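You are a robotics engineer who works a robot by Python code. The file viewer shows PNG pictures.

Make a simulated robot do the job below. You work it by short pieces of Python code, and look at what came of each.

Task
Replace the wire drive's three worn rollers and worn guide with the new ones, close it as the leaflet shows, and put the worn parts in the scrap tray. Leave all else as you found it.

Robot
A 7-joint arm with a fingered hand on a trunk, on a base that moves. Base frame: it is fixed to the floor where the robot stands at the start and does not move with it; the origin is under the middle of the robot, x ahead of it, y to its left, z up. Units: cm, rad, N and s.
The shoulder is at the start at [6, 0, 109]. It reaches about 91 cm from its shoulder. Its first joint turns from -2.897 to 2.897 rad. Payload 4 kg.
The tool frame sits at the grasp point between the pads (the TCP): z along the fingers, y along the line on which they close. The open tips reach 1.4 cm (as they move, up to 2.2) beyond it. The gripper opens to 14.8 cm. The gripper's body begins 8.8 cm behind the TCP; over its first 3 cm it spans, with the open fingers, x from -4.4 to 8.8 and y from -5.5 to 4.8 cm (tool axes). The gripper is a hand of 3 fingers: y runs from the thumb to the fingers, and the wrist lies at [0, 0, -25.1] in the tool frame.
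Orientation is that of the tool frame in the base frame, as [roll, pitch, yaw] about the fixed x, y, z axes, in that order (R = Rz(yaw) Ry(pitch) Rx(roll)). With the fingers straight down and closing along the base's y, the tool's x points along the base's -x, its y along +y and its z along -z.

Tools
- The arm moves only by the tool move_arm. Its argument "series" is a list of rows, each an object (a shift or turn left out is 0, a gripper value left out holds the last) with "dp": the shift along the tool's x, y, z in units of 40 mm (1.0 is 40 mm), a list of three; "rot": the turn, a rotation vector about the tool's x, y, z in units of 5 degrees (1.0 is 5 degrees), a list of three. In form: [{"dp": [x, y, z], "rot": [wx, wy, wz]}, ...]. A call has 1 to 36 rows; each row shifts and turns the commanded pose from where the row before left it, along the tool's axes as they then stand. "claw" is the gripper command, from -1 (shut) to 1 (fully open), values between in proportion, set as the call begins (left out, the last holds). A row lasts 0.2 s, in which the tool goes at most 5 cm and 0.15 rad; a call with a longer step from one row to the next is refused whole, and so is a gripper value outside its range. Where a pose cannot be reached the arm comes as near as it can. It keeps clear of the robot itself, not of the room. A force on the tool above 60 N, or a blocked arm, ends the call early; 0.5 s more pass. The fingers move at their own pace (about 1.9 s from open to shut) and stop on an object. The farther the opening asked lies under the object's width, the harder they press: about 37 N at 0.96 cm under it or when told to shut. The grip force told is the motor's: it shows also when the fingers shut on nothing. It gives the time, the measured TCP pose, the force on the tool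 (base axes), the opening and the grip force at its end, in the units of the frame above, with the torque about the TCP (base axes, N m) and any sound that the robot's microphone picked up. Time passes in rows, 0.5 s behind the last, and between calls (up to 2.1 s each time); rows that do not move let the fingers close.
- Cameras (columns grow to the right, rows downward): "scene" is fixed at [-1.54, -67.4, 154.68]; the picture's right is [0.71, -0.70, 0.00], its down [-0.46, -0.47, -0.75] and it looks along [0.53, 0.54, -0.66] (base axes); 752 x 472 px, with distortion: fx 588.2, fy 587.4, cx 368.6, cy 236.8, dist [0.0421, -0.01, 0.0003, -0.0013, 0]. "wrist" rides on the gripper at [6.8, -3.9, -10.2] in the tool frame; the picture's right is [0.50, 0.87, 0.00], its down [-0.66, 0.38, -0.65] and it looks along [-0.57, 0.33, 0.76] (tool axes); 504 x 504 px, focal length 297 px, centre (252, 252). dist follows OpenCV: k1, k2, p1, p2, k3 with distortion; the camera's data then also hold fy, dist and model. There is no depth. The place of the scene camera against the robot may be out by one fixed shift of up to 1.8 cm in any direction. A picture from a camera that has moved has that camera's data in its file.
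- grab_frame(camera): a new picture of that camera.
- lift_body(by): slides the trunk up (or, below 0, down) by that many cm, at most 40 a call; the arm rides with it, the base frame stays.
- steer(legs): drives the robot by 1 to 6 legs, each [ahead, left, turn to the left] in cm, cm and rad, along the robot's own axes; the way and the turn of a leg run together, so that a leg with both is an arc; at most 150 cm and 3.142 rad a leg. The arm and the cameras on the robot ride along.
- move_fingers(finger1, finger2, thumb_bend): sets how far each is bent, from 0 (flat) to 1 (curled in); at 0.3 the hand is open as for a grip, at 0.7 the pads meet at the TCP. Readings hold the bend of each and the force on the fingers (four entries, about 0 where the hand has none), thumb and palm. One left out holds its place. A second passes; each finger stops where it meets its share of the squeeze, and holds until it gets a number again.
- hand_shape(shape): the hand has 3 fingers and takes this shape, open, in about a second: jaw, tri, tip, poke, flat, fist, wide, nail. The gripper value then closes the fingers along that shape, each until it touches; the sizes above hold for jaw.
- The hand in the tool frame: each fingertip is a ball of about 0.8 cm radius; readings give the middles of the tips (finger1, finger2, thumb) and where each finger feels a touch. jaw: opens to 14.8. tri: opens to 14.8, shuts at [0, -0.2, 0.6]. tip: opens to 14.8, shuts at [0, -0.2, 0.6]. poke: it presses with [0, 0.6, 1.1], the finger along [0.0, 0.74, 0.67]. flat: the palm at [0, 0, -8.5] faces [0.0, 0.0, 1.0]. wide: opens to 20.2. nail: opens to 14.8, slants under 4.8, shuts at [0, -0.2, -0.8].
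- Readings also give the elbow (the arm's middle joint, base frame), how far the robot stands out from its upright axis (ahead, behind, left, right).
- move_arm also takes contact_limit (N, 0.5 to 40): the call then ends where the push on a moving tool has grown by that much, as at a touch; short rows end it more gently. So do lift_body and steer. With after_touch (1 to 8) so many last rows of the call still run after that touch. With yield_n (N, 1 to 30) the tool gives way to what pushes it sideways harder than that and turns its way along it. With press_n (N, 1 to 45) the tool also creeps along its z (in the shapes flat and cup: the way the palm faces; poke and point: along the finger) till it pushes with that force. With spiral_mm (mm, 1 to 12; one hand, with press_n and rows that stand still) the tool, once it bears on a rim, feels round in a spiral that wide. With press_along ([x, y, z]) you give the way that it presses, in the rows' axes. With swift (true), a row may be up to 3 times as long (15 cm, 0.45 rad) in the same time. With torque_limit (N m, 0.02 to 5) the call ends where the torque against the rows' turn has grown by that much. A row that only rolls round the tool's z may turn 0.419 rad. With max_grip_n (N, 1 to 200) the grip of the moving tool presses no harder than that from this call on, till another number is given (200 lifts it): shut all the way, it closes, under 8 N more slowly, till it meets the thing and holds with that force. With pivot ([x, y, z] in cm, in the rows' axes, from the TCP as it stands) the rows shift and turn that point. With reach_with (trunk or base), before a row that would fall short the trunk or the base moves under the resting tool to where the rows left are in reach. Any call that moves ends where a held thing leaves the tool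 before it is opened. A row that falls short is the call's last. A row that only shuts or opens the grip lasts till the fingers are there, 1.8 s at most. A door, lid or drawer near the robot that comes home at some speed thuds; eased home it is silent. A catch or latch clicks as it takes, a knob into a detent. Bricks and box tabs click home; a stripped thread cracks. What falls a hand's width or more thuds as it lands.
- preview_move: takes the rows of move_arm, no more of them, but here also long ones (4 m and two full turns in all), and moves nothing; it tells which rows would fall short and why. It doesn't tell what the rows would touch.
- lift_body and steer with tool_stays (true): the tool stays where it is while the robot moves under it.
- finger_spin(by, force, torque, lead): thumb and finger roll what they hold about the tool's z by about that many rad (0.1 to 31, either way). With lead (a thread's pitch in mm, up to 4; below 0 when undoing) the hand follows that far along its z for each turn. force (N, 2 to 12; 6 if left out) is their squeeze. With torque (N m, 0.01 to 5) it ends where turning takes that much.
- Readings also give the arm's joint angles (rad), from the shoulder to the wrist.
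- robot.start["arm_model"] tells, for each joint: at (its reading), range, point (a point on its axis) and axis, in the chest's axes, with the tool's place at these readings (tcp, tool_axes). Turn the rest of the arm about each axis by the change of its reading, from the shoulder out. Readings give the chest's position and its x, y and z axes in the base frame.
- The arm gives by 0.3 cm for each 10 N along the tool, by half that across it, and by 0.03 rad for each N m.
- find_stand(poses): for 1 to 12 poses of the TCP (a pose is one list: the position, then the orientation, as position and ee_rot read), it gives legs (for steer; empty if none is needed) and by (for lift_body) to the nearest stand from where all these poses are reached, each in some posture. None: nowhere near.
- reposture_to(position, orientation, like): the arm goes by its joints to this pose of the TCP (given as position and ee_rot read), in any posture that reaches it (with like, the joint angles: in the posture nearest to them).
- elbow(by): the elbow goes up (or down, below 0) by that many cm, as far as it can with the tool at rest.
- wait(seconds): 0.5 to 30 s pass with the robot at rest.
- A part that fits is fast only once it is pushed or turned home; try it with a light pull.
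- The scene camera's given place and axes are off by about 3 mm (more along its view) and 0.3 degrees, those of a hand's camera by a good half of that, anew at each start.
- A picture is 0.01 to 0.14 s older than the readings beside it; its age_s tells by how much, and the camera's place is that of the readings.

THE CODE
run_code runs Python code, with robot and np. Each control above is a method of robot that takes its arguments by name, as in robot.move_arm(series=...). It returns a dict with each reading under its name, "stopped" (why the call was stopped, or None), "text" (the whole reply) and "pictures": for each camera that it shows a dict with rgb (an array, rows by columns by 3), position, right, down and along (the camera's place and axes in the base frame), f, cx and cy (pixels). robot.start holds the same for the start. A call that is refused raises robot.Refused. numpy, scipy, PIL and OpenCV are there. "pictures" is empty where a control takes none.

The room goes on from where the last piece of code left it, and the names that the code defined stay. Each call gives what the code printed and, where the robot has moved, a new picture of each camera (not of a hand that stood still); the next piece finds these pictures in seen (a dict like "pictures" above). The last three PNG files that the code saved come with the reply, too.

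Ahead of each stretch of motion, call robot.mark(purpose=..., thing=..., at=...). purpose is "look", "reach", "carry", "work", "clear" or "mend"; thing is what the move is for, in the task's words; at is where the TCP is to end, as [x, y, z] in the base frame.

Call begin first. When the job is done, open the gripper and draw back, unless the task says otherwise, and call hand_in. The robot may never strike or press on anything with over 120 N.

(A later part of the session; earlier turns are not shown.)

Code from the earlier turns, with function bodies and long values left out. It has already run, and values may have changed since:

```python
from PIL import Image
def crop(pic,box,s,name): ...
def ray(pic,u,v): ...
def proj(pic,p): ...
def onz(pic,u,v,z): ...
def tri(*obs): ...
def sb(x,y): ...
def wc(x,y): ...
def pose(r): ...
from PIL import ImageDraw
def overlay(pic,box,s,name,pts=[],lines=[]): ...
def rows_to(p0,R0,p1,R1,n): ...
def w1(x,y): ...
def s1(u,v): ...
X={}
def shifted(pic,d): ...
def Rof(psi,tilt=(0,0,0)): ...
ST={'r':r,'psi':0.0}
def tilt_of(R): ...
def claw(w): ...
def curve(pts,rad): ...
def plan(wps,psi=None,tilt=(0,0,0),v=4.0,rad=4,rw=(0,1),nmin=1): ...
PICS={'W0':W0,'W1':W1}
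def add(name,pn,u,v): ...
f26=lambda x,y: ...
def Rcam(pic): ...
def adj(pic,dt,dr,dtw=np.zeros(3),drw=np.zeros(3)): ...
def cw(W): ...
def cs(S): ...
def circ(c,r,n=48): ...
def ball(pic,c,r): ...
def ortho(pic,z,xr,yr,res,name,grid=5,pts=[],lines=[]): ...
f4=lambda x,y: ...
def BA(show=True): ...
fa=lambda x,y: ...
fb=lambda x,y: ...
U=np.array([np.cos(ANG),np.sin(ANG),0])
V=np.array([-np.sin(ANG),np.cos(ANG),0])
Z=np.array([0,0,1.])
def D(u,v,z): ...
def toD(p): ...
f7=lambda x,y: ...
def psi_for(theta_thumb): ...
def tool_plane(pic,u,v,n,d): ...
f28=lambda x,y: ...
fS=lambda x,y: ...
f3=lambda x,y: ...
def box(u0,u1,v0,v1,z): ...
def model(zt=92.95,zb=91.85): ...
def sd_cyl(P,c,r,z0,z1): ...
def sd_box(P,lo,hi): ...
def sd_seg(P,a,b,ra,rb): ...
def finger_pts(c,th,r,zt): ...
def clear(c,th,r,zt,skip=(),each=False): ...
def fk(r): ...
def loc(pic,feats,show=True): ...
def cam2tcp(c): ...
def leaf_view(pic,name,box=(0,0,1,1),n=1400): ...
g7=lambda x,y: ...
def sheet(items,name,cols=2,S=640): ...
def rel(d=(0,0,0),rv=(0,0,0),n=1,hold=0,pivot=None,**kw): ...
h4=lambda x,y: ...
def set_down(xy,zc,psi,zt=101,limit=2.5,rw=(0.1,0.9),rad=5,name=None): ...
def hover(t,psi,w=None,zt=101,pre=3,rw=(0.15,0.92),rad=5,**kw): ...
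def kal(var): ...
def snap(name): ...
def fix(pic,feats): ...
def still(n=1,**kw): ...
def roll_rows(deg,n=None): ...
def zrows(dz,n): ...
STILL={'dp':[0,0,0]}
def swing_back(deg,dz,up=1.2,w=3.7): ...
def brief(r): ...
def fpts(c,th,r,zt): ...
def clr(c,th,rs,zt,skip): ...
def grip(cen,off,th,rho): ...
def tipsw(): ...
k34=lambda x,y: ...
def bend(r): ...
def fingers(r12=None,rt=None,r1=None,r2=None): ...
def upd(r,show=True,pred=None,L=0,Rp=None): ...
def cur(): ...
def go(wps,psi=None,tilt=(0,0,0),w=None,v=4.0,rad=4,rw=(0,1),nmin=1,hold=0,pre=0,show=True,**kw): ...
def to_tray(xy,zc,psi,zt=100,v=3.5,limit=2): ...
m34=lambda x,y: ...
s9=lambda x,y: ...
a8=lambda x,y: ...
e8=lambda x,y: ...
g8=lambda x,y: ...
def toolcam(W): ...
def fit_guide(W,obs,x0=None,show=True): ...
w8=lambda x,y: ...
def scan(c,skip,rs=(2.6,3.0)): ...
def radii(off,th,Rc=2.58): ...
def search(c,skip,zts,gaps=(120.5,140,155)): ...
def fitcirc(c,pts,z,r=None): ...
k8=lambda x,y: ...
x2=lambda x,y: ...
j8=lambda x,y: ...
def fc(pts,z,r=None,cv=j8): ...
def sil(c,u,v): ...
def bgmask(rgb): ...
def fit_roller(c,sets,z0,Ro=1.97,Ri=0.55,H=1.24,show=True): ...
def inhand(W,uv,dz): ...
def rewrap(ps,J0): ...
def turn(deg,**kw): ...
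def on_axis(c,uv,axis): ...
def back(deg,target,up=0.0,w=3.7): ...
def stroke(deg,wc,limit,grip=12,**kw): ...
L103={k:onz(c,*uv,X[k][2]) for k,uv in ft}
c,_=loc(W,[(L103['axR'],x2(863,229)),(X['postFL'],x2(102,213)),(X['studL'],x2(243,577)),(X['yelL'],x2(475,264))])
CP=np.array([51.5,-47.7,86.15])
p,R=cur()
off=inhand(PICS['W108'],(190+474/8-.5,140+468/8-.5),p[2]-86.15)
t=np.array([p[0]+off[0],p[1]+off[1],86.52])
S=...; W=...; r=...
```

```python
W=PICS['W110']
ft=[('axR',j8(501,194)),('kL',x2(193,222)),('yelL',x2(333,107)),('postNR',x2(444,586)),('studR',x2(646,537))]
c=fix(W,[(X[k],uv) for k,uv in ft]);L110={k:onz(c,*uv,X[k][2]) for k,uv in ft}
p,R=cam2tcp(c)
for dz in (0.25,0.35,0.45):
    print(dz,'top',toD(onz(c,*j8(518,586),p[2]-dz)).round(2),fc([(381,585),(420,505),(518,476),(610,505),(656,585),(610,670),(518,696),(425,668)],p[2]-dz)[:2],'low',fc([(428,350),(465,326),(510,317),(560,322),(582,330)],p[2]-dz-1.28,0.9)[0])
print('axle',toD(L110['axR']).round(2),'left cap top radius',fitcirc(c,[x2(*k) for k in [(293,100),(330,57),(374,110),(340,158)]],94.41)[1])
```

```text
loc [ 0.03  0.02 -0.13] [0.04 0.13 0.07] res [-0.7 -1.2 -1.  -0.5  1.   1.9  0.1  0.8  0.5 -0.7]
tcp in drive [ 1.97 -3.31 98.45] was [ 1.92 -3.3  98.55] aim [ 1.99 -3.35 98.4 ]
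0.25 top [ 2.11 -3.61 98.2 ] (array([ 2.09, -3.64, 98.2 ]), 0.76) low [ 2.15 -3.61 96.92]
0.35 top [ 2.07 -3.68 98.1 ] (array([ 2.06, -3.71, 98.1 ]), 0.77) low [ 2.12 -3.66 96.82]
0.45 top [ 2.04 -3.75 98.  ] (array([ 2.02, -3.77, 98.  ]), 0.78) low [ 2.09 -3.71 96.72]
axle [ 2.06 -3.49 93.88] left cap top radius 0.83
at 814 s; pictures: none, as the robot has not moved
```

```python
def camfix(n,ft): return loc(PICS[n],[(X[k],uv) for k,uv in ft],show=False)[0]
c103=camfix('W103',[('sL',j8(466,174)),('kR',x2(495,54)),('postFL',x2(323,542)),('studL',x2(547,570))])
c110=camfix('W110',ft[1:])
c107=camfix('W107',[('postFL',x2(102,213)),('studL',x2(243,577)),('yelL',x2(475,264))])
c106=camfix('W106',[('kR',x2(811,307)),('postFL',x2(85,390)),('studL',x2(323,637)),('yelL',x2(374,294))])
c97=camfix('W97',[('sL',(151.5,283.5)),('postNR',(396.5,189.7)),('cNR',(430,185.5)),('cNL',(149.5,330))])
a,res=tri((c103,*x2(291,42)),(c110,*j8(501,194)),(c107,*x2(863,229)),(c106,*x2(746,53)),(c97,*x2(376,297)));print(toD(a).round(2),res)
p,R=cam2tcp(c110);print('seen from here',toD(onz(c110,*j8(501,194),a[2])).round(2),'roller',toD(fitcirc(c110,[j8(*k) for k in [(425,140),(450,85),(503,63),(560,85),(583,135)]],93.1,0.56)[0]).round(2))
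print('cap',toD(onz(c110,*j8(518,586),p[2]-0.35)).round(2))
print(tri((cw(PICS['W108']),190+474/8-.5,140+468/8-.5),(cw(PICS['W79']),115,272),(cs(PICS['SW107']),540,353.5)))
```

```text
[ 2.04 -3.55 93.86] [0.05, 0.02, 0.06, 0.04, 0.04]
seen from here [ 2.05 -3.54 93.86] roller [ 2.09 -3.51 93.1 ]
cap [ 2.08 -3.7  98.13]
(array([ 51.53, -47.6 ,  86.23]), [0.07, 0.07, 0.04])
at 814 s; pictures: none, as the robot has not moved
```

```python
AXR=D(2.05,-3.53,93.87);c=c110
L110={k:onz(c110,*uv,X[k][2]) for k,uv in ft}
p,R=cur();t=p-0.05*U+0.14*V;t[2]=95.8
r=go([t],psi=153,v=0.8,contact_limit=2.5)
W,S=snap('W111');crop(W,(0,0,504,504),2,'a.png');crop(W,(190,160,310,280),8,'b.png')
```

```text
t 815.2 p [56.11, -22.99, 95.8] psi 153.1 tilt [-0. -0.] F [-0.3, 0.0, -0.7] M [0.04, 0.0, -0.01] w 1.29 gf 15.7 ff [14.8, 13.5, 0.0, 0.0, 11.4, 0.0] 
  tips [[1.25, 0.88, 0.52], [-1.15, 0.77, 0.54], [-0.08, -1.11, 0.55]] bend [0.67, 0.67, 0.67] J [0.316, 0.354, -0.211, 1.929, 0.096, 0.867, 0.518] stop None ['touch: [[0.93, 0.57, 0.51], [-0.78, 0.56, 0.53], [-0.06, -0.61, 0.43]]', "joints allow a turn about the tool's z of: [3.316, -4.538]"]
  in drive [ 1.91 -3.14 95.78]
at 815 s; pictures: scene, wrist, a.png, b.png
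```

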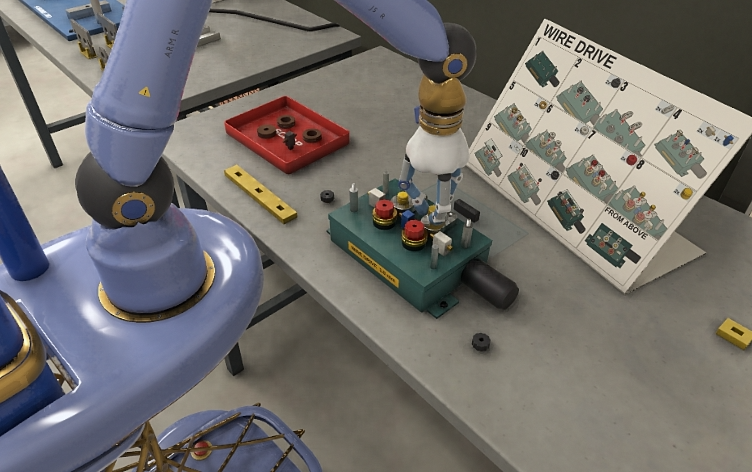

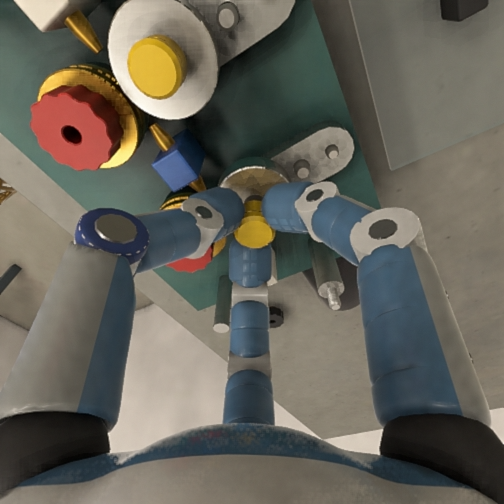

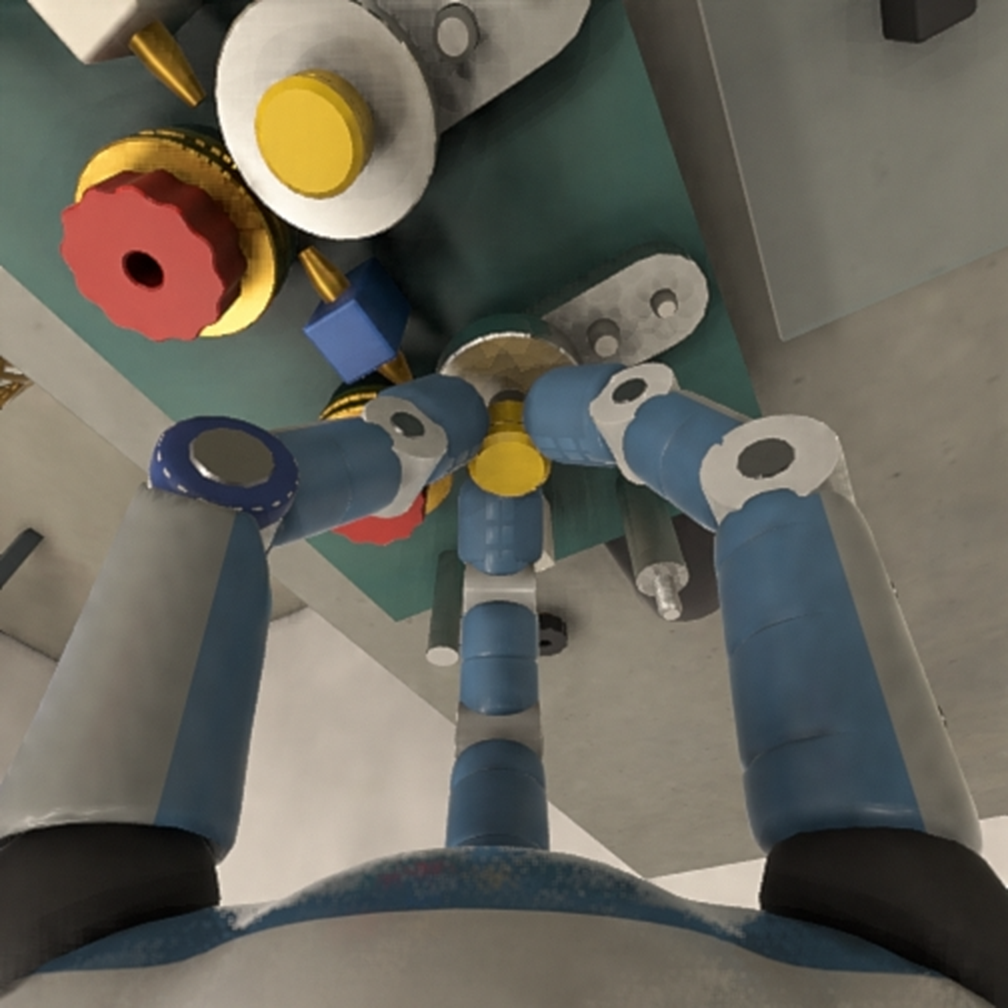

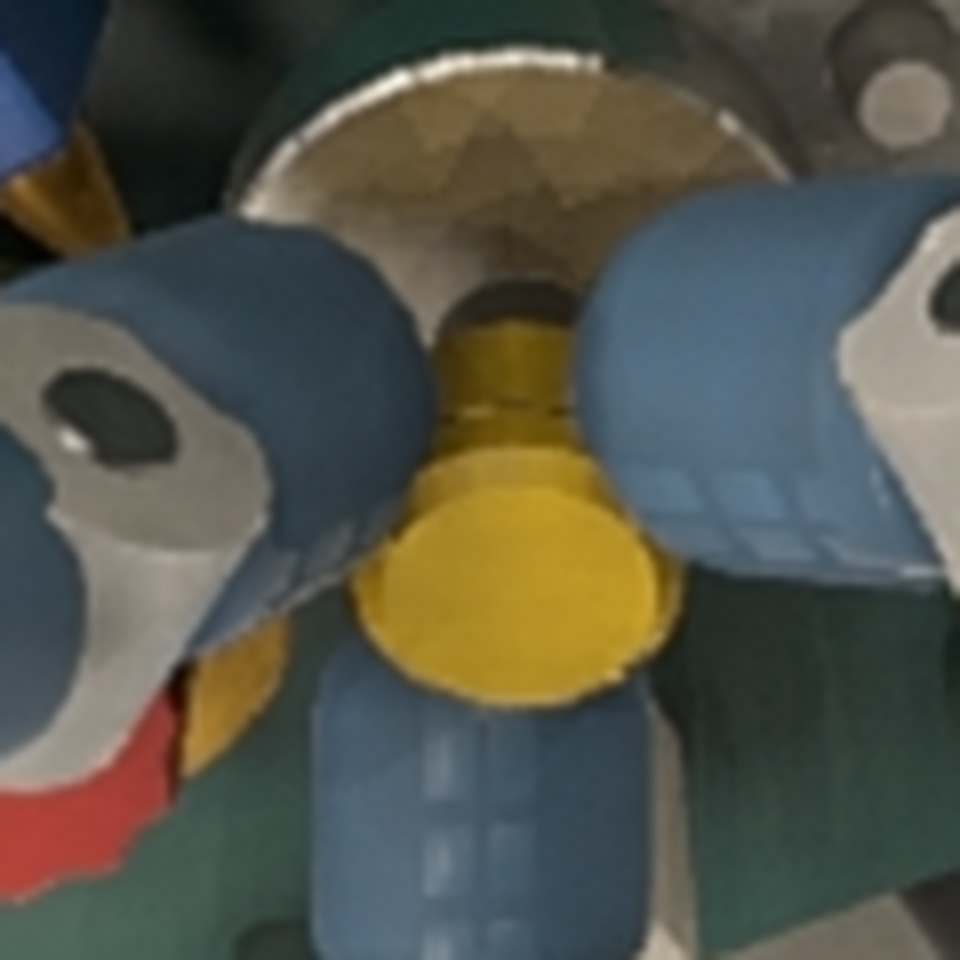

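```python
W=PICS['W111']
c=fix(W,[(L110['kL'],x2(143,269)),(L110['yelL'],x2(305,139)),(L110['postNR'],x2(442,656)),(L110['studR'],x2(672,613))])
p,R=cam2tcp(c)
top=onz(c,*j8(520,594),p[2]-0.32);low=fc([(440,348),(470,329),(515,321),(565,326)],p[2]-1.60,0.9)[0]
print('top',toD(top).round(2),'low',low,'axle',toD(AXR).round(2),'roller',fc([(440,330),(470,293),(520,279),(575,293)],93.1,0.56)[0],fc([(245,205),(330,112),(420,68),(520,52),(640,70),(730,120),(785,178)],93.1,1.97)[0])
e=AXR-(top+D(*low))/2;e[2]=0;print(e)
p,R=cur();t=p+e;t2=t.copy();t[2]=p[2]-0.1;t2[2]=94.7
r=go([t,t2],psi=153,v=0.2,rad=0.03,contact_limit=4)
W,S=snap('W112');crop(W,(190,160,310,280),8,'a.png')
```

```text
loc [-0.1  -0.07 -0.07] [ 0.   -0.04 -0.05] res [ 0.2  0.7  0.1 -0.7  0.1 -0.3 -0.6  0.3]
tcp in drive [ 1.88 -3.2  95.72] was [ 1.93 -3.14 95.78] aim [ 1.92 -3.2  95.77]
top [ 1.98 -3.6  95.4 ] low [ 2.07 -3.56 94.12] axle [ 2.05 -3.53 93.87] roller [ 2.06 -3.53 93.1 ] [ 2.08 -3.49 93.1 ]
[0.0279934  0.04735703 0.        ]
t 817.5 p [56.12, -22.92, 94.74] psi 153.1 tilt [ 0.  -0.1] F [-0.4, 0.2, 2.9] M [-0.01, 0.0, 0.0] w 1.34 gf 15.5 ff [15.0, 15.4, 0.0, 0.1, 11.7, 0.0] 
  tips [[1.37, 0.72, 0.51], [-1.15, 0.72, 0.51], [-0.08, -1.11, 0.55]] bend [0.67, 0.67, 0.67] J [0.318, 0.375, -0.208, 1.939, 0.101, 0.836, 0.515] stop None ['touch: [[0.9, 0.56, 0.37], [-0.84, 0.68, 0.53], [-0.1, -0.54, 0.43]]', "joints allow a turn about the tool's z of: [3.316, -4.538]"]
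  in drive [ 1.92 -3.1  94.7 ]
at 817 s; pictures: scene, wrist, a.png
```

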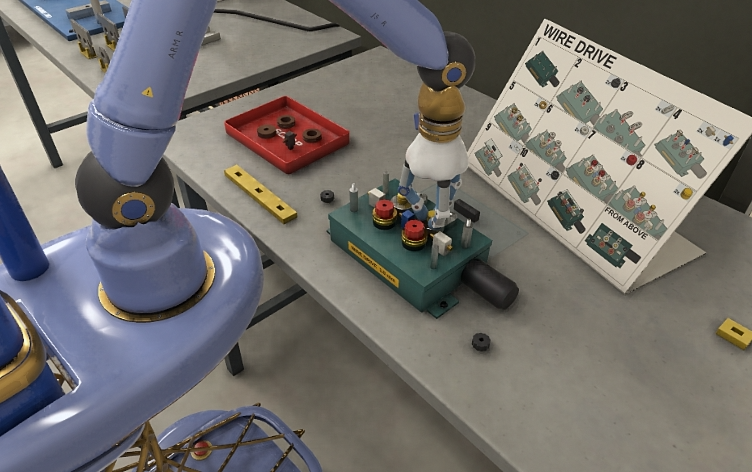

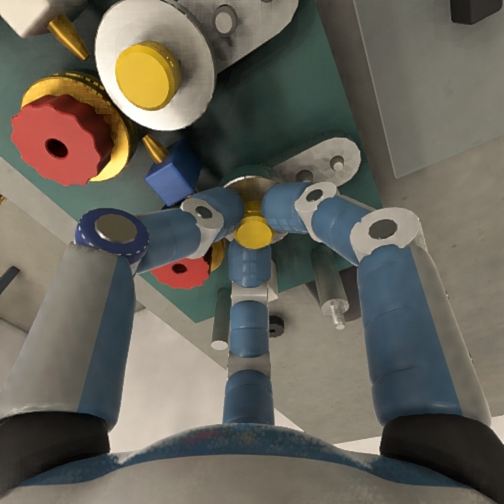

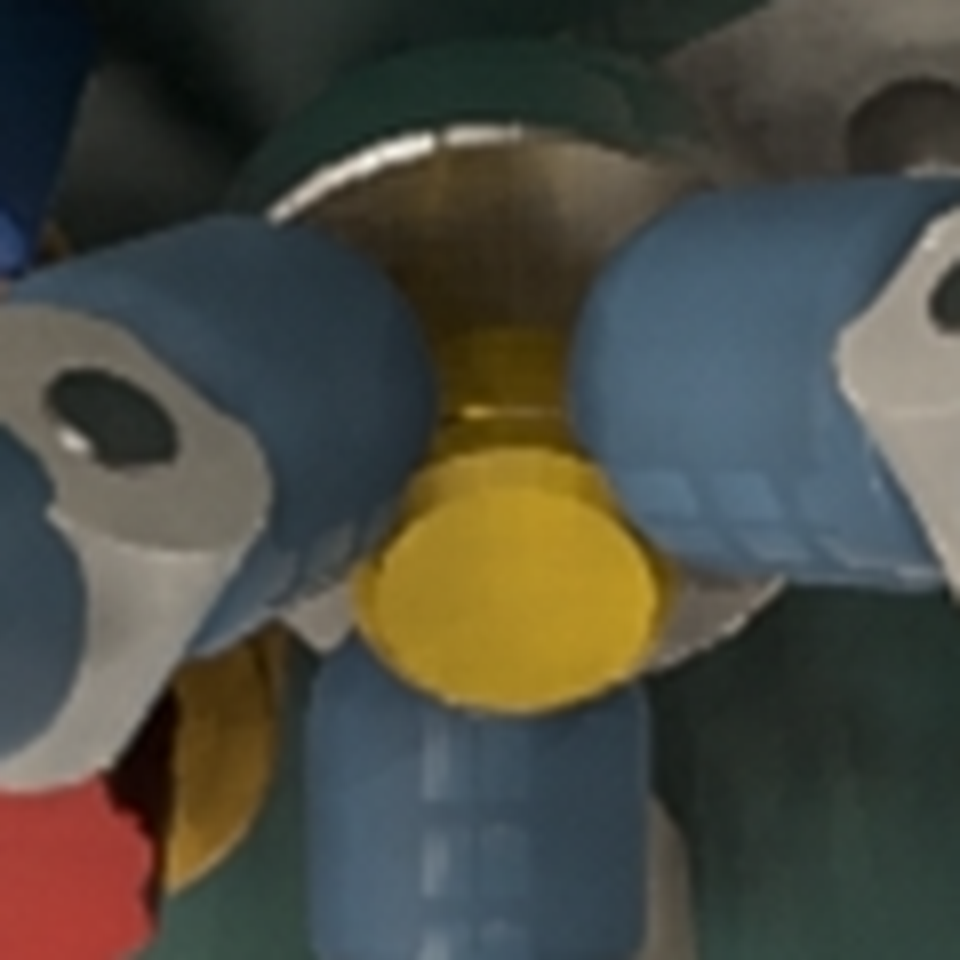

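```python
robot.mark(purpose='work',thing='yellow cap',at=D(1.92,-3.15,94.6).tolist())
r=still(5,press_n=15,max_grip_n=19);print(r['text'])
W,S=snap('W113');crop(W,(190,160,310,280),8,'a.png');crop(W,(0,0,504,504),2,'b.png')
```

```text
t 818.8 p [55.97, -22.89, 94.54] psi 153.0 tilt [ 0.1 -0.2] F [-0.9, -0.5, 14.3] M [0.06, 0.03, -0.02] w 1.35 gf 19.0 ff [23.1, 23.0, 0.1, 0.0, 21.3, 0.0] 
  tips [[1.23, 0.77, 0.56], [-1.15, 0.72, 0.51], [-0.08, -1.11, 0.55]] bend [0.67, 0.67, 0.67] J [0.319, 0.375, -0.208, 1.941, 0.103, 0.833, 0.513] stop None ['mean force: [-0.67, -0.22, 12.34]', 'touch: [[0.9, 0.61, 0.53], [-0.79, 0.54, 0.59], [0.01, -0.78, 0.75]]', "joints allow a turn about the tool's z of: [3.316, -4.538]"]
t: 818.8
position: [55.97, -22.89, 94.54]
ee_rot: [3.141, -0.004, 0.471]
force: [-0.9, -0.5, 14.3]
mean force: [-0.67, -0.22, 12.34]
moment: [0.06, 0.03, -0.02]
gripper_width: 1.35
finger_force: 19.0
shape: tip
bend: [0.67, 0.67, 0.67]
finger forces: [23.1, 23.0, 0.1, 0.0, 21.3, 0.0]
fingertips: [[1.23, 0.77, 0.56], [-1.15, 0.72, 0.51], [-0.08, -1.11, 0.55]]
touch: [[0.9, 0.61, 0.53], [-0.79, 0.54, 0.59], [0.01, -0.78, 0.75]]
joint angles: [0.319, 0.375, -0.208, 1.941, 0.103, 0.833, 0.513]
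elbow: [34.0, -8.87, 138.66]
joints allow a turn about the tool's z of: [3.316, -4.538]
trunk travel left (down, up): [-52.2, 6.8]
robot x, y, heading: [13.23, -2.83, -0.001]
stands out: [49.6, 32.4, 30.6, 29.5]
chest position: [13.15, -3.09, 108.76]
chest axes: [[1.0, -0.0032, 0.0006], [0.0032, 1.0, -0.0003], [-0.0006, 0.0003, 1.0]]
at 819 s; pictures: scene, wrist, a.png, b.png
```

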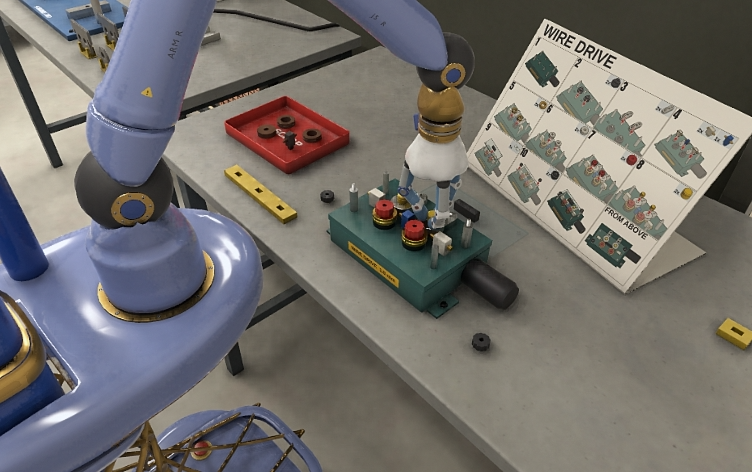

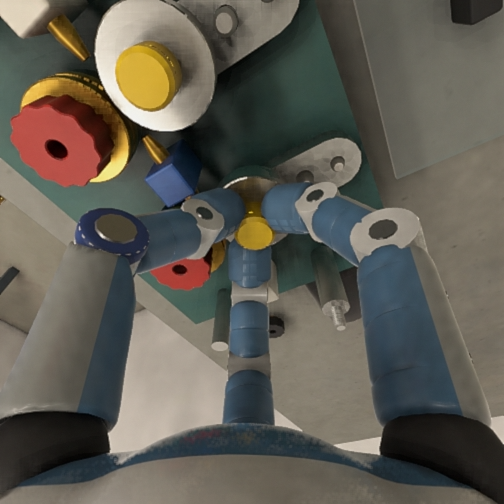

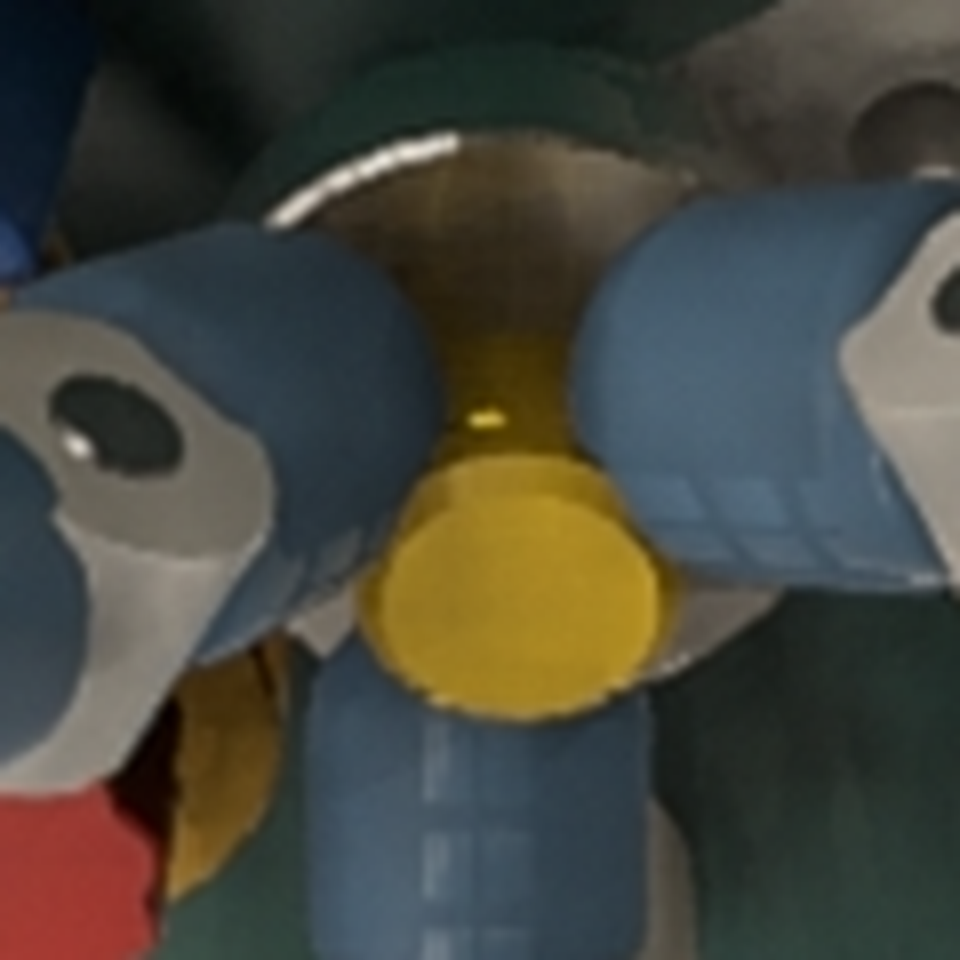

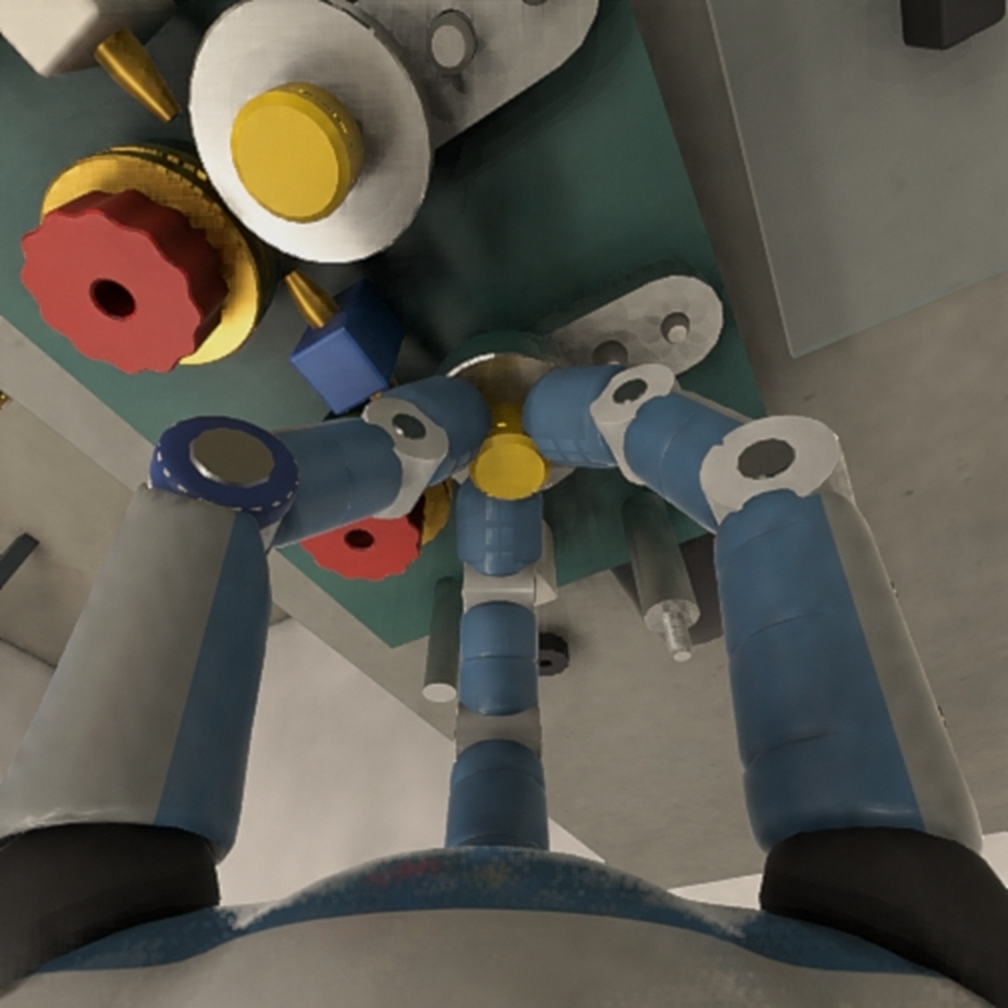

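```python
c,_=loc(PICS['W113'],[(L110['kL'],x2(112,298)),(L110['yelL'],x2(286,160)),(L110['postNR'],x2(439,692)),(L110['studR'],x2(682,655))]);print('cap top',on_axis(c,j8(520,606),AXR))
r=upd(robot.move_arm(series=zrows(0.85,5)+[STILL]*2),True);print(r['text'])
W,S=snap('W114');crop(W,(190,160,310,280),8,'a.png');crop(W,(0,0,504,504),2,'b.png')
```

```text
loc [ 0.03 -0.14 -0.15] [-0.   -0.01  0.01] res [ 0.4  0.9  0.  -0.8  0.1 -0.1 -0.5  0.1]
cap top (94.32, 0.03)
t 820.2 p [56.03, -23.05, 94.87] psi 153.1 tilt [-0.2 -0. ] F [-2.6, 0.3, -1.4] M [-0.03, 0.0, 0.01] w 1.36 gf 19.4 ff [18.7, 19.2, 0.1, 0.1, 15.3, 0.0] 
  tips [[1.23, 0.77, 0.56], [-1.15, 0.72, 0.51], [-0.08, -1.11, 0.55]] bend [0.67, 0.67, 0.67] J [0.316, 0.372, -0.209, 1.936, 0.101, 0.843, 0.517] stop None ['mean force: [-2.18, 0.05, -0.78]', 'touch: [[0.82, 0.59, 0.41], [-0.76, 0.63, 0.39], [-0.03, -0.61, 0.27]]', "joints allow a turn about the tool's z of: [3.316, -4.538]"]
t: 820.2
position: [56.03, -23.05, 94.87]
ee_rot: [3.139, 0.001, 0.469]
force: [-2.6, 0.3, -1.4]
mean force: [-2.18, 0.05, -0.78]
moment: [-0.03, 0.0, 0.01]
gripper_width: 1.36
finger_force: 19.4
shape: tip
bend: [0.67, 0.67, 0.67]
finger forces: [18.7, 19.2, 0.1, 0.1, 15.3, 0.0]
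fingertips: [[1.23, 0.77, 0.56], [-1.15, 0.72, 0.51], [-0.08, -1.11, 0.55]]
touch: [[0.82, 0.59, 0.41], [-0.76, 0.63, 0.39], [-0.03, -0.61, 0.27]]
joint angles: [0.316, 0.372, -0.209, 1.936, 0.101, 0.843, 0.517]
elbow: [33.58, -8.47, 138.74]
joints allow a turn about the tool's z of: [3.316, -4.538]
trunk travel left (down, up): [-52.2, 6.8]
robot x, y, heading: [13.23, -2.83, -0.001]
stands out: [49.7, 32.4, 30.5, 29.5]
chest position: [13.2, -3.12, 108.75]
chest axes: [[1.0, -0.0032, 0.0001], [0.0032, 1.0, 0.0], [-0.0001, 0.0, 1.0]]
at 820 s; pictures: scene, wrist, a.png, b.png
```

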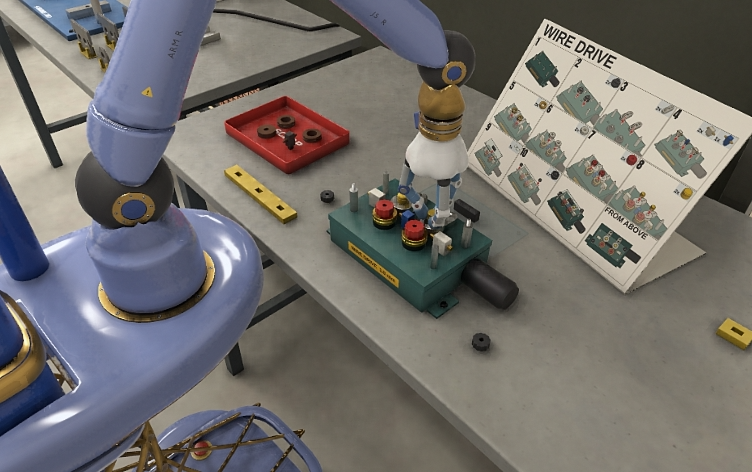

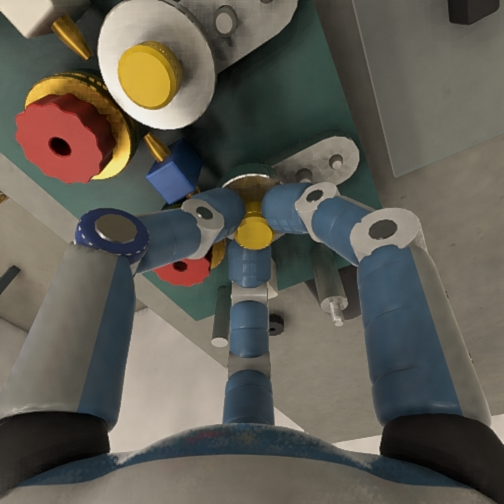

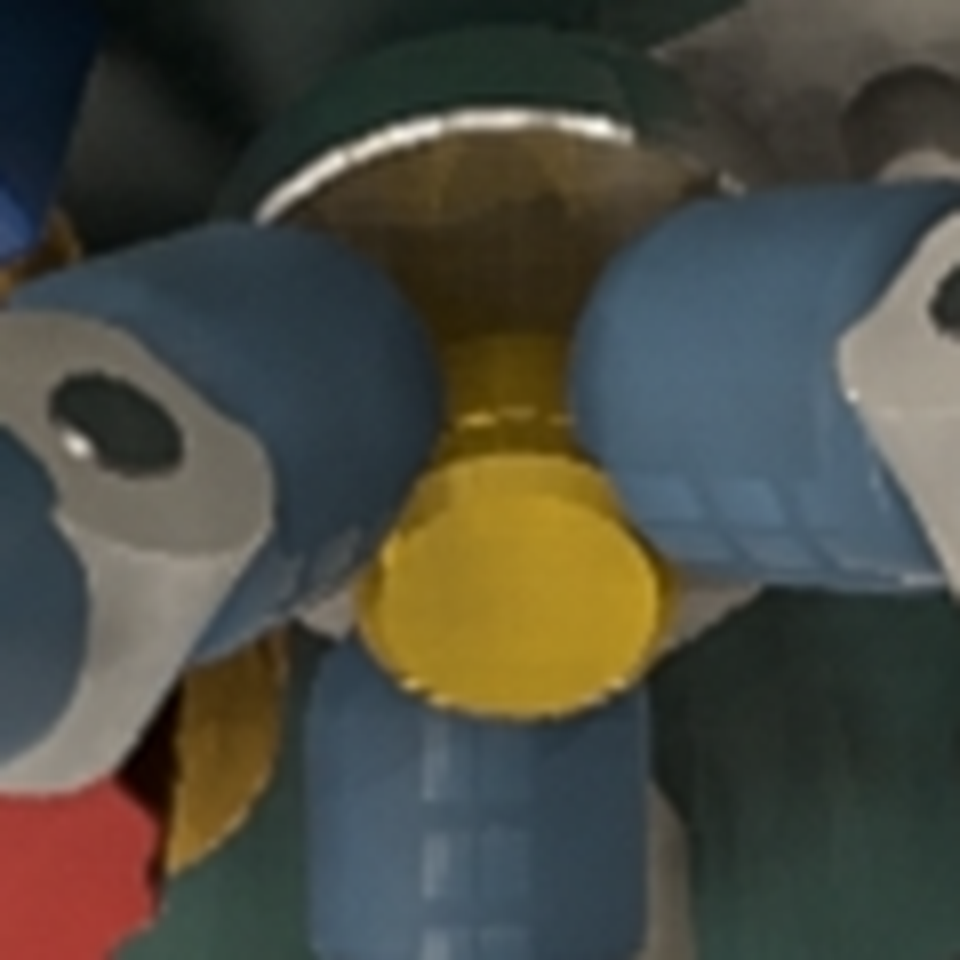

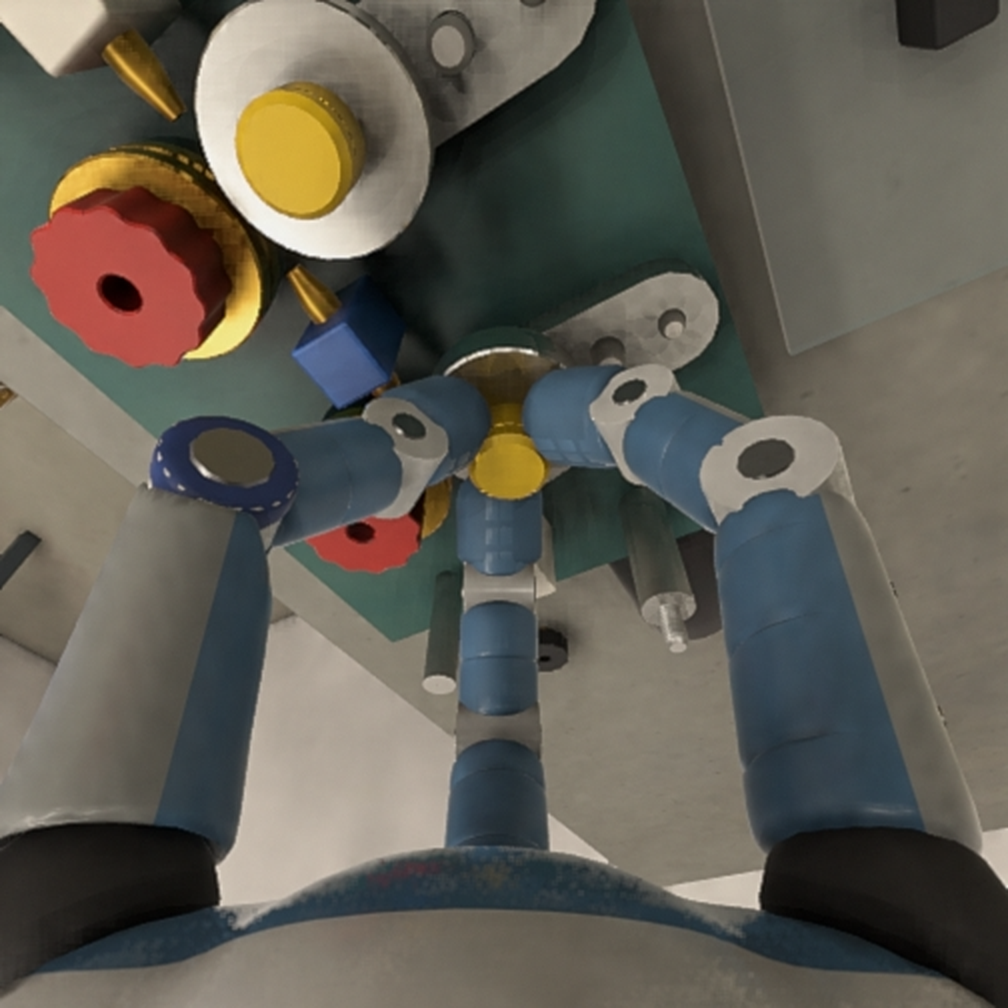

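```python
names=[n for n in PICS if n[0]=='W' and 'tcp' in PICS[n] and int(n[1:])<45 and np.linalg.norm(PICS[n]['tcp'][0][:2]-D(2.06,-3.41,0)[:2])<1.0]
print([(n,toD(PICS[n]['tcp'][0]).round(2).tolist()) for n in names])
sh=Image.new('RGB',(360*5,360*((len(names)+4)//5)))
for i,n in enumerate(names):
    im=Image.fromarray(PICS[n]['rgb']).crop((190,150,310,270)).resize((360,360),Image.LANCZOS);ImageDraw.Draw(im).text((4,4),n,fill=(255,255,0));sh.paste(im,(360*(i%5),360*(i//5)))
sh.save('a.png')
```

```text
[('W17', [1.94, -3.56, 98.39]), ('W18', [2.26, -3.48, 94.61]), ('W19', [2.07, -3.41, 94.92]), ('W20', [2.1, -3.41, 97.23]), ('W21', [1.99, -3.43, 94.96]), ('W22', [1.99, -3.6, 94.91]), ('W23', [2.02, -3.3, 94.62]), ('W24', [2.01, -3.32, 94.78]), ('W25', [2.02, -3.34, 95.06]), ('W26', [2.11, -3.61, 94.77]), ('W27', [1.32, -3.43, 95.01]), ('W28', [2.56, -3.36, 97.36]), ('W29', [2.02, -3.39, 96.33]), ('W30', [2.25, -3.37, 95.18]), ('W31', [2.24, -3.37, 95.17]), ('W32', [2.6, -3.35, 96.03])]
at 820 s; pictures: a.png
```

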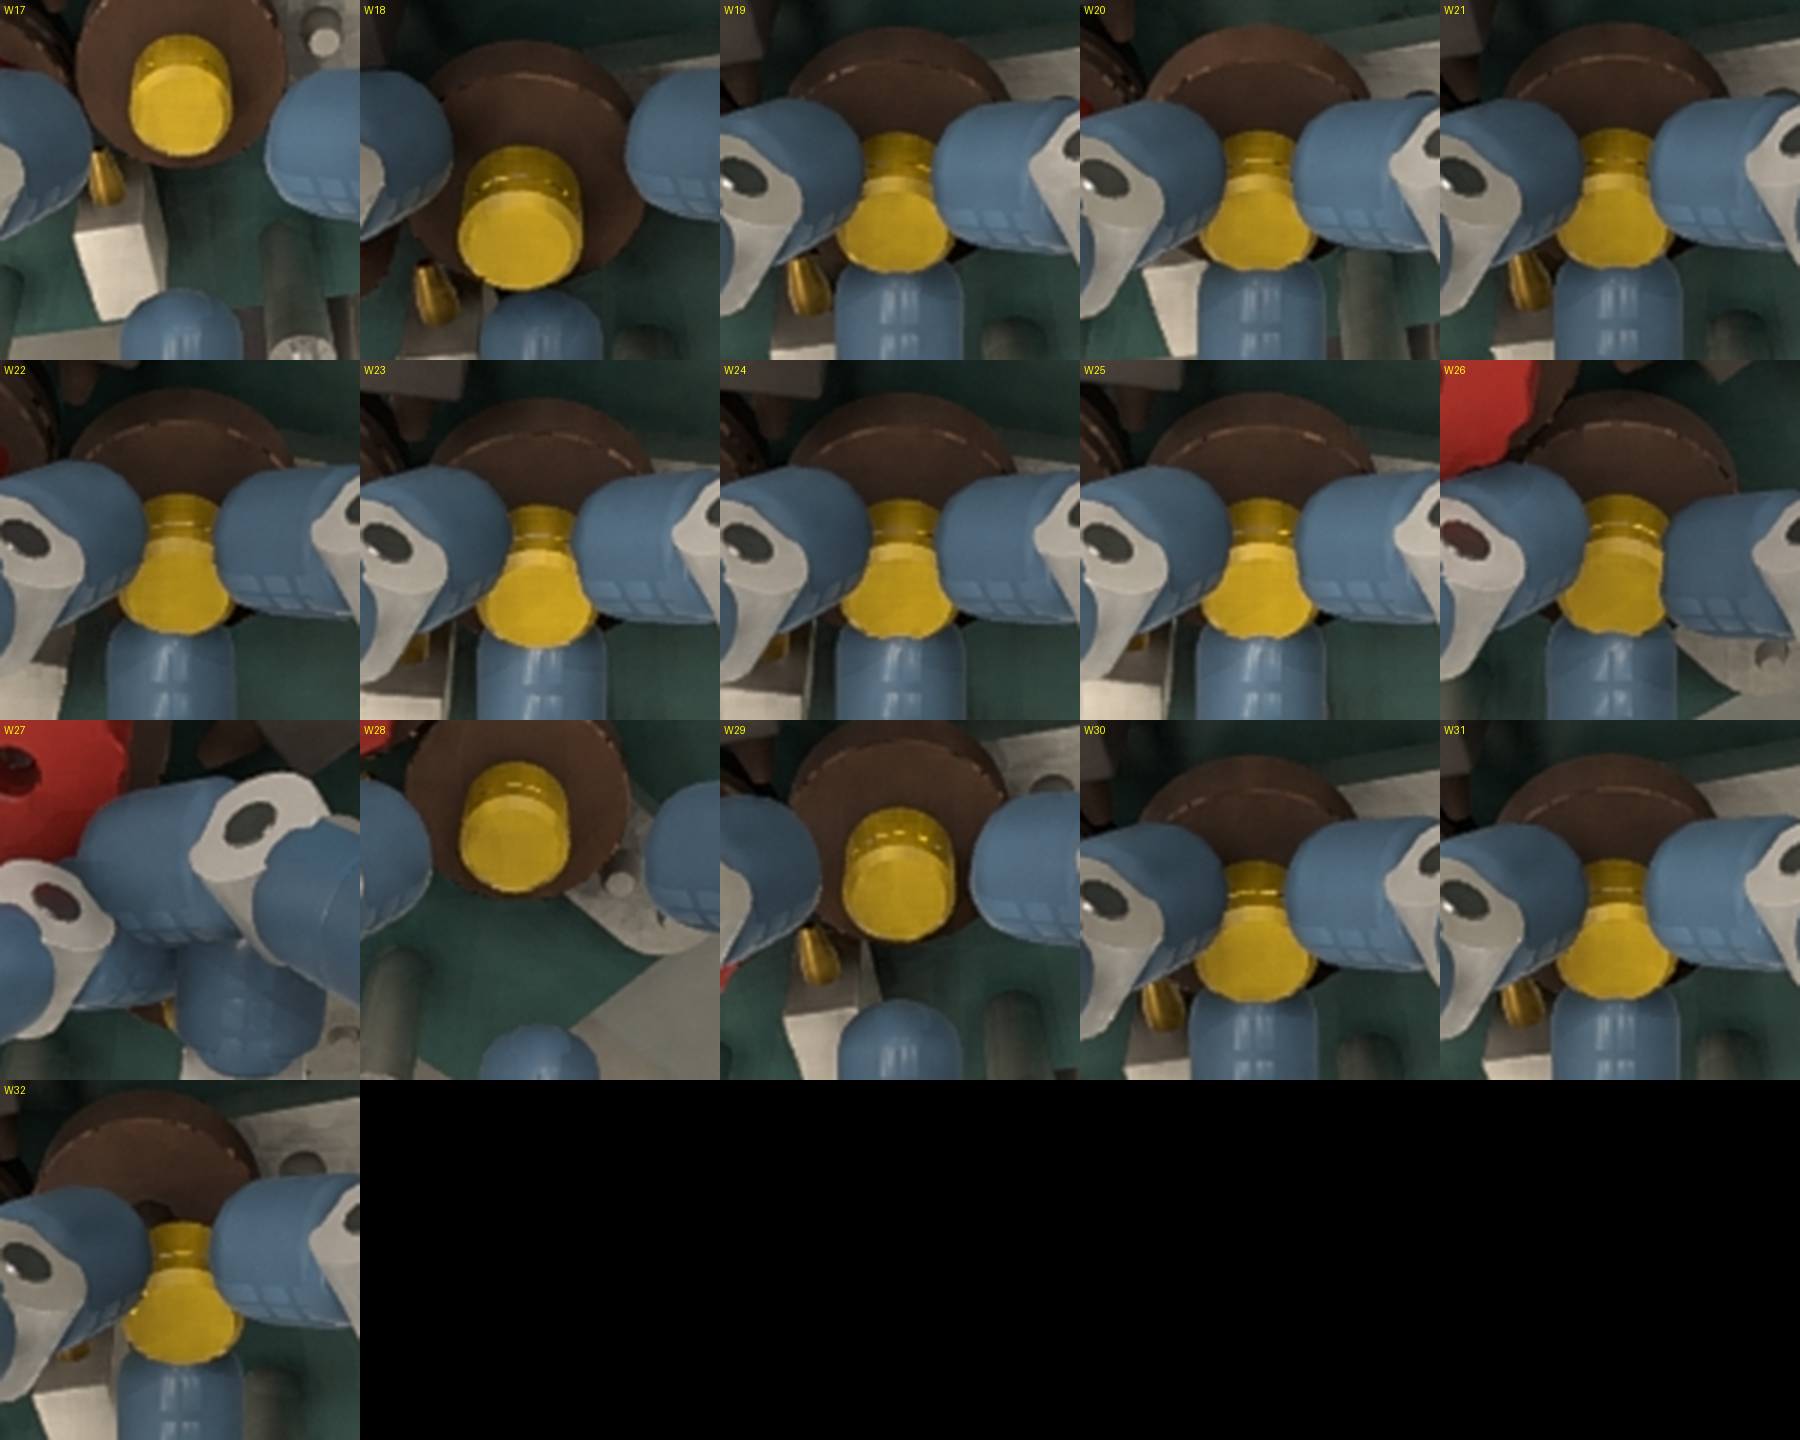

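```python
sh=Image.new('RGB',(240*7,960))
for i,(n,x0) in enumerate([('W18',244),('W23',249),('W24',249),('W31',249),('W112',254),('W113',254),('W114',254)]):
    im=Image.fromarray(PICS[n]['rgb']).crop((x0-10,160,x0+10,256)).resize((200,960),Image.BICUBIC);d=ImageDraw.Draw(im);d.text((4,4),n,fill=(255,255,0));sh.paste(im,(240*i+30,0))
d=ImageDraw.Draw(sh)
for y in range(0,960,50):
    for i in range(7): d.line([240*i+20,y,240*i+36,y],fill=(0,255,0));d.text((240*i,y),str(y),fill=(0,255,0))
sh.save('a.png')
```

```text
at 820 s; pictures: a.png
```

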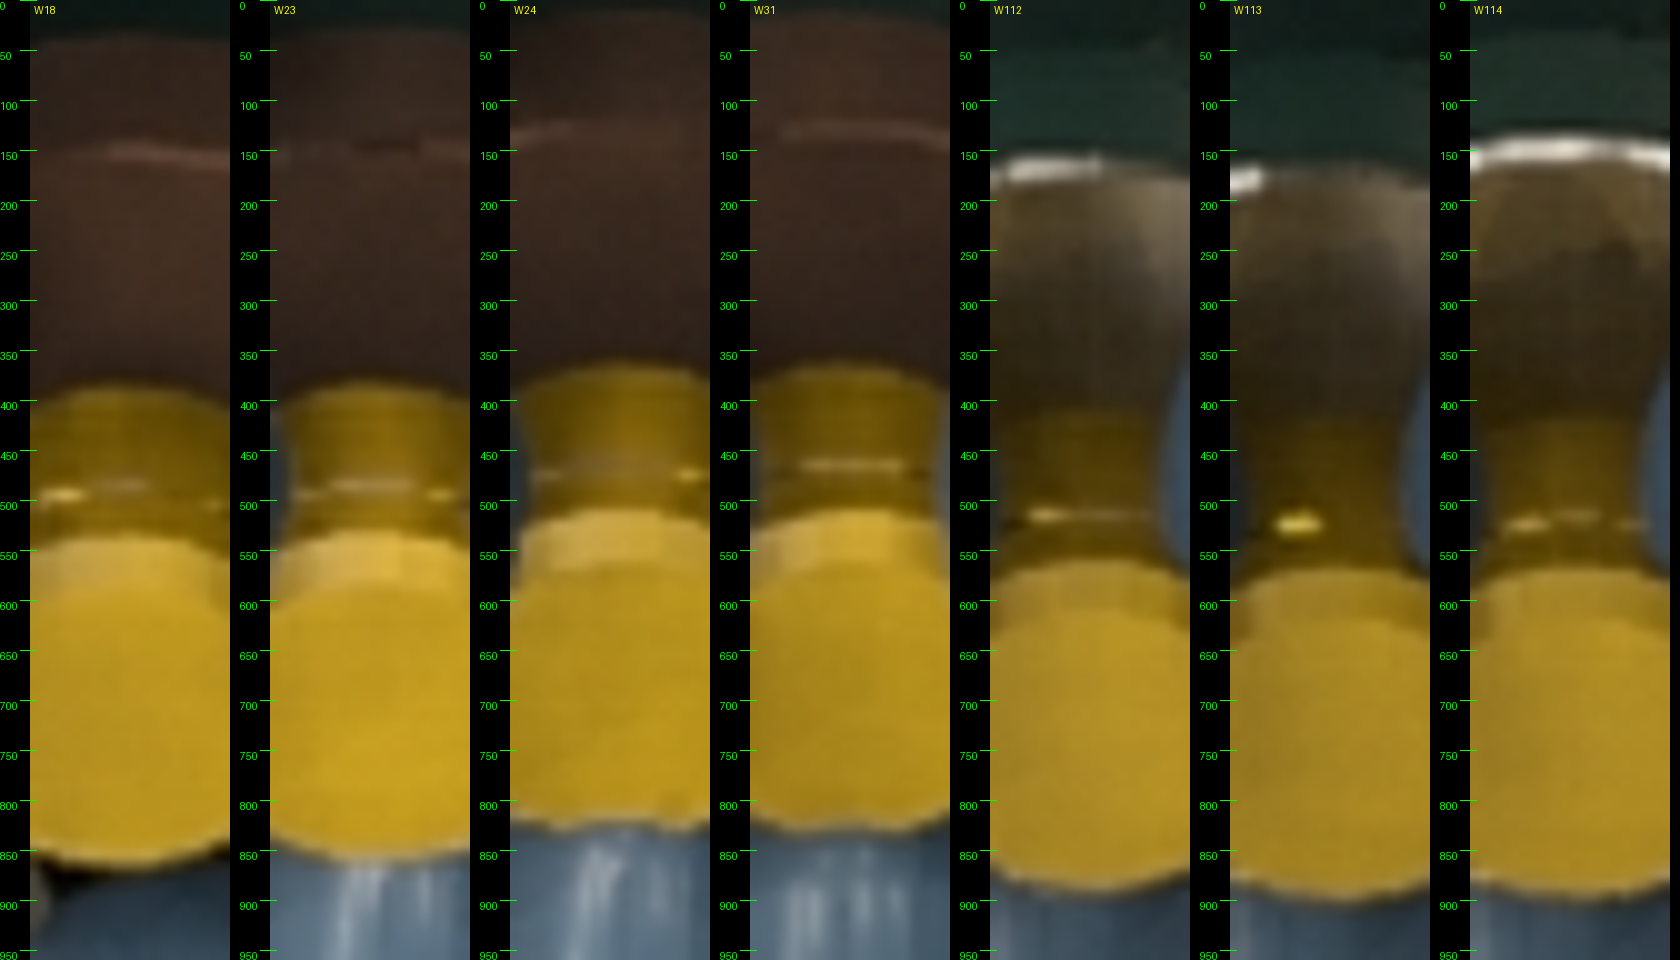

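```python
robot.mark(purpose='mend',thing='yellow cap',at=D(2.03,-3.45,94.95).tolist())
c=fix(PICS['W114'],[(L110['kL'],x2(120,293)),(L110['yelL'],x2(292,157)),(L110['postNR'],x2(439,684)),(L110['studR'],x2(677,647))])
p,R=cam2tcp(c);ctr=fitcirc(c,[j8(*k) for k in [(262,212),(330,160),(420,126),(510,118),(600,128),(690,165),(735,190),(700,628)]],93.1,1.97)[0];print('roller',toD(ctr).round(2))
t=np.array([ctr[0],ctr[1],95.05])
r=go([t],psi=153,w=2.3,pre=2,v=0.3)
W,S=snap('W115');crop(W,(190,160,310,280),8,'a.png')
```

```text
loc [ 0.01 -0.1  -0.02] [-0.  -0.   0.1] res [ 0.4  0.6 -0.3 -0.4 -0.1 -0.  -0.   0. ]
tcp in drive [ 1.94 -3.11 94.78] was [ 1.94 -3.11 94.85] aim [ 1.94 -3.11 94.78]
roller [ 2.09 -3.29 93.1 ]
t 822.0 p [56.41, -23.11, 95.09] psi 153.1 tilt [-0.2 -0. ] F [-0.1, -0.3, 0.2] M [0.02, 0.03, -0.02] w 2.34 gf 0.1 ff [0.0, 0.0, 0.0, 0.1, 0.0, 0.0] 
  tips [[1.62, 0.99, 0.53], [-1.68, 1.0, 0.68], [0.05, -1.89, 0.46]] bend [0.64, 0.64, 0.64] J [0.319, 0.374, -0.209, 1.925, 0.101, 0.853, 0.515] stop None ["joints allow a turn about the tool's z of: [3.316, -4.538]"]
  in drive [ 2.24 -3.25 95.06]
at 822 s; pictures: scene, wrist, a.png
```

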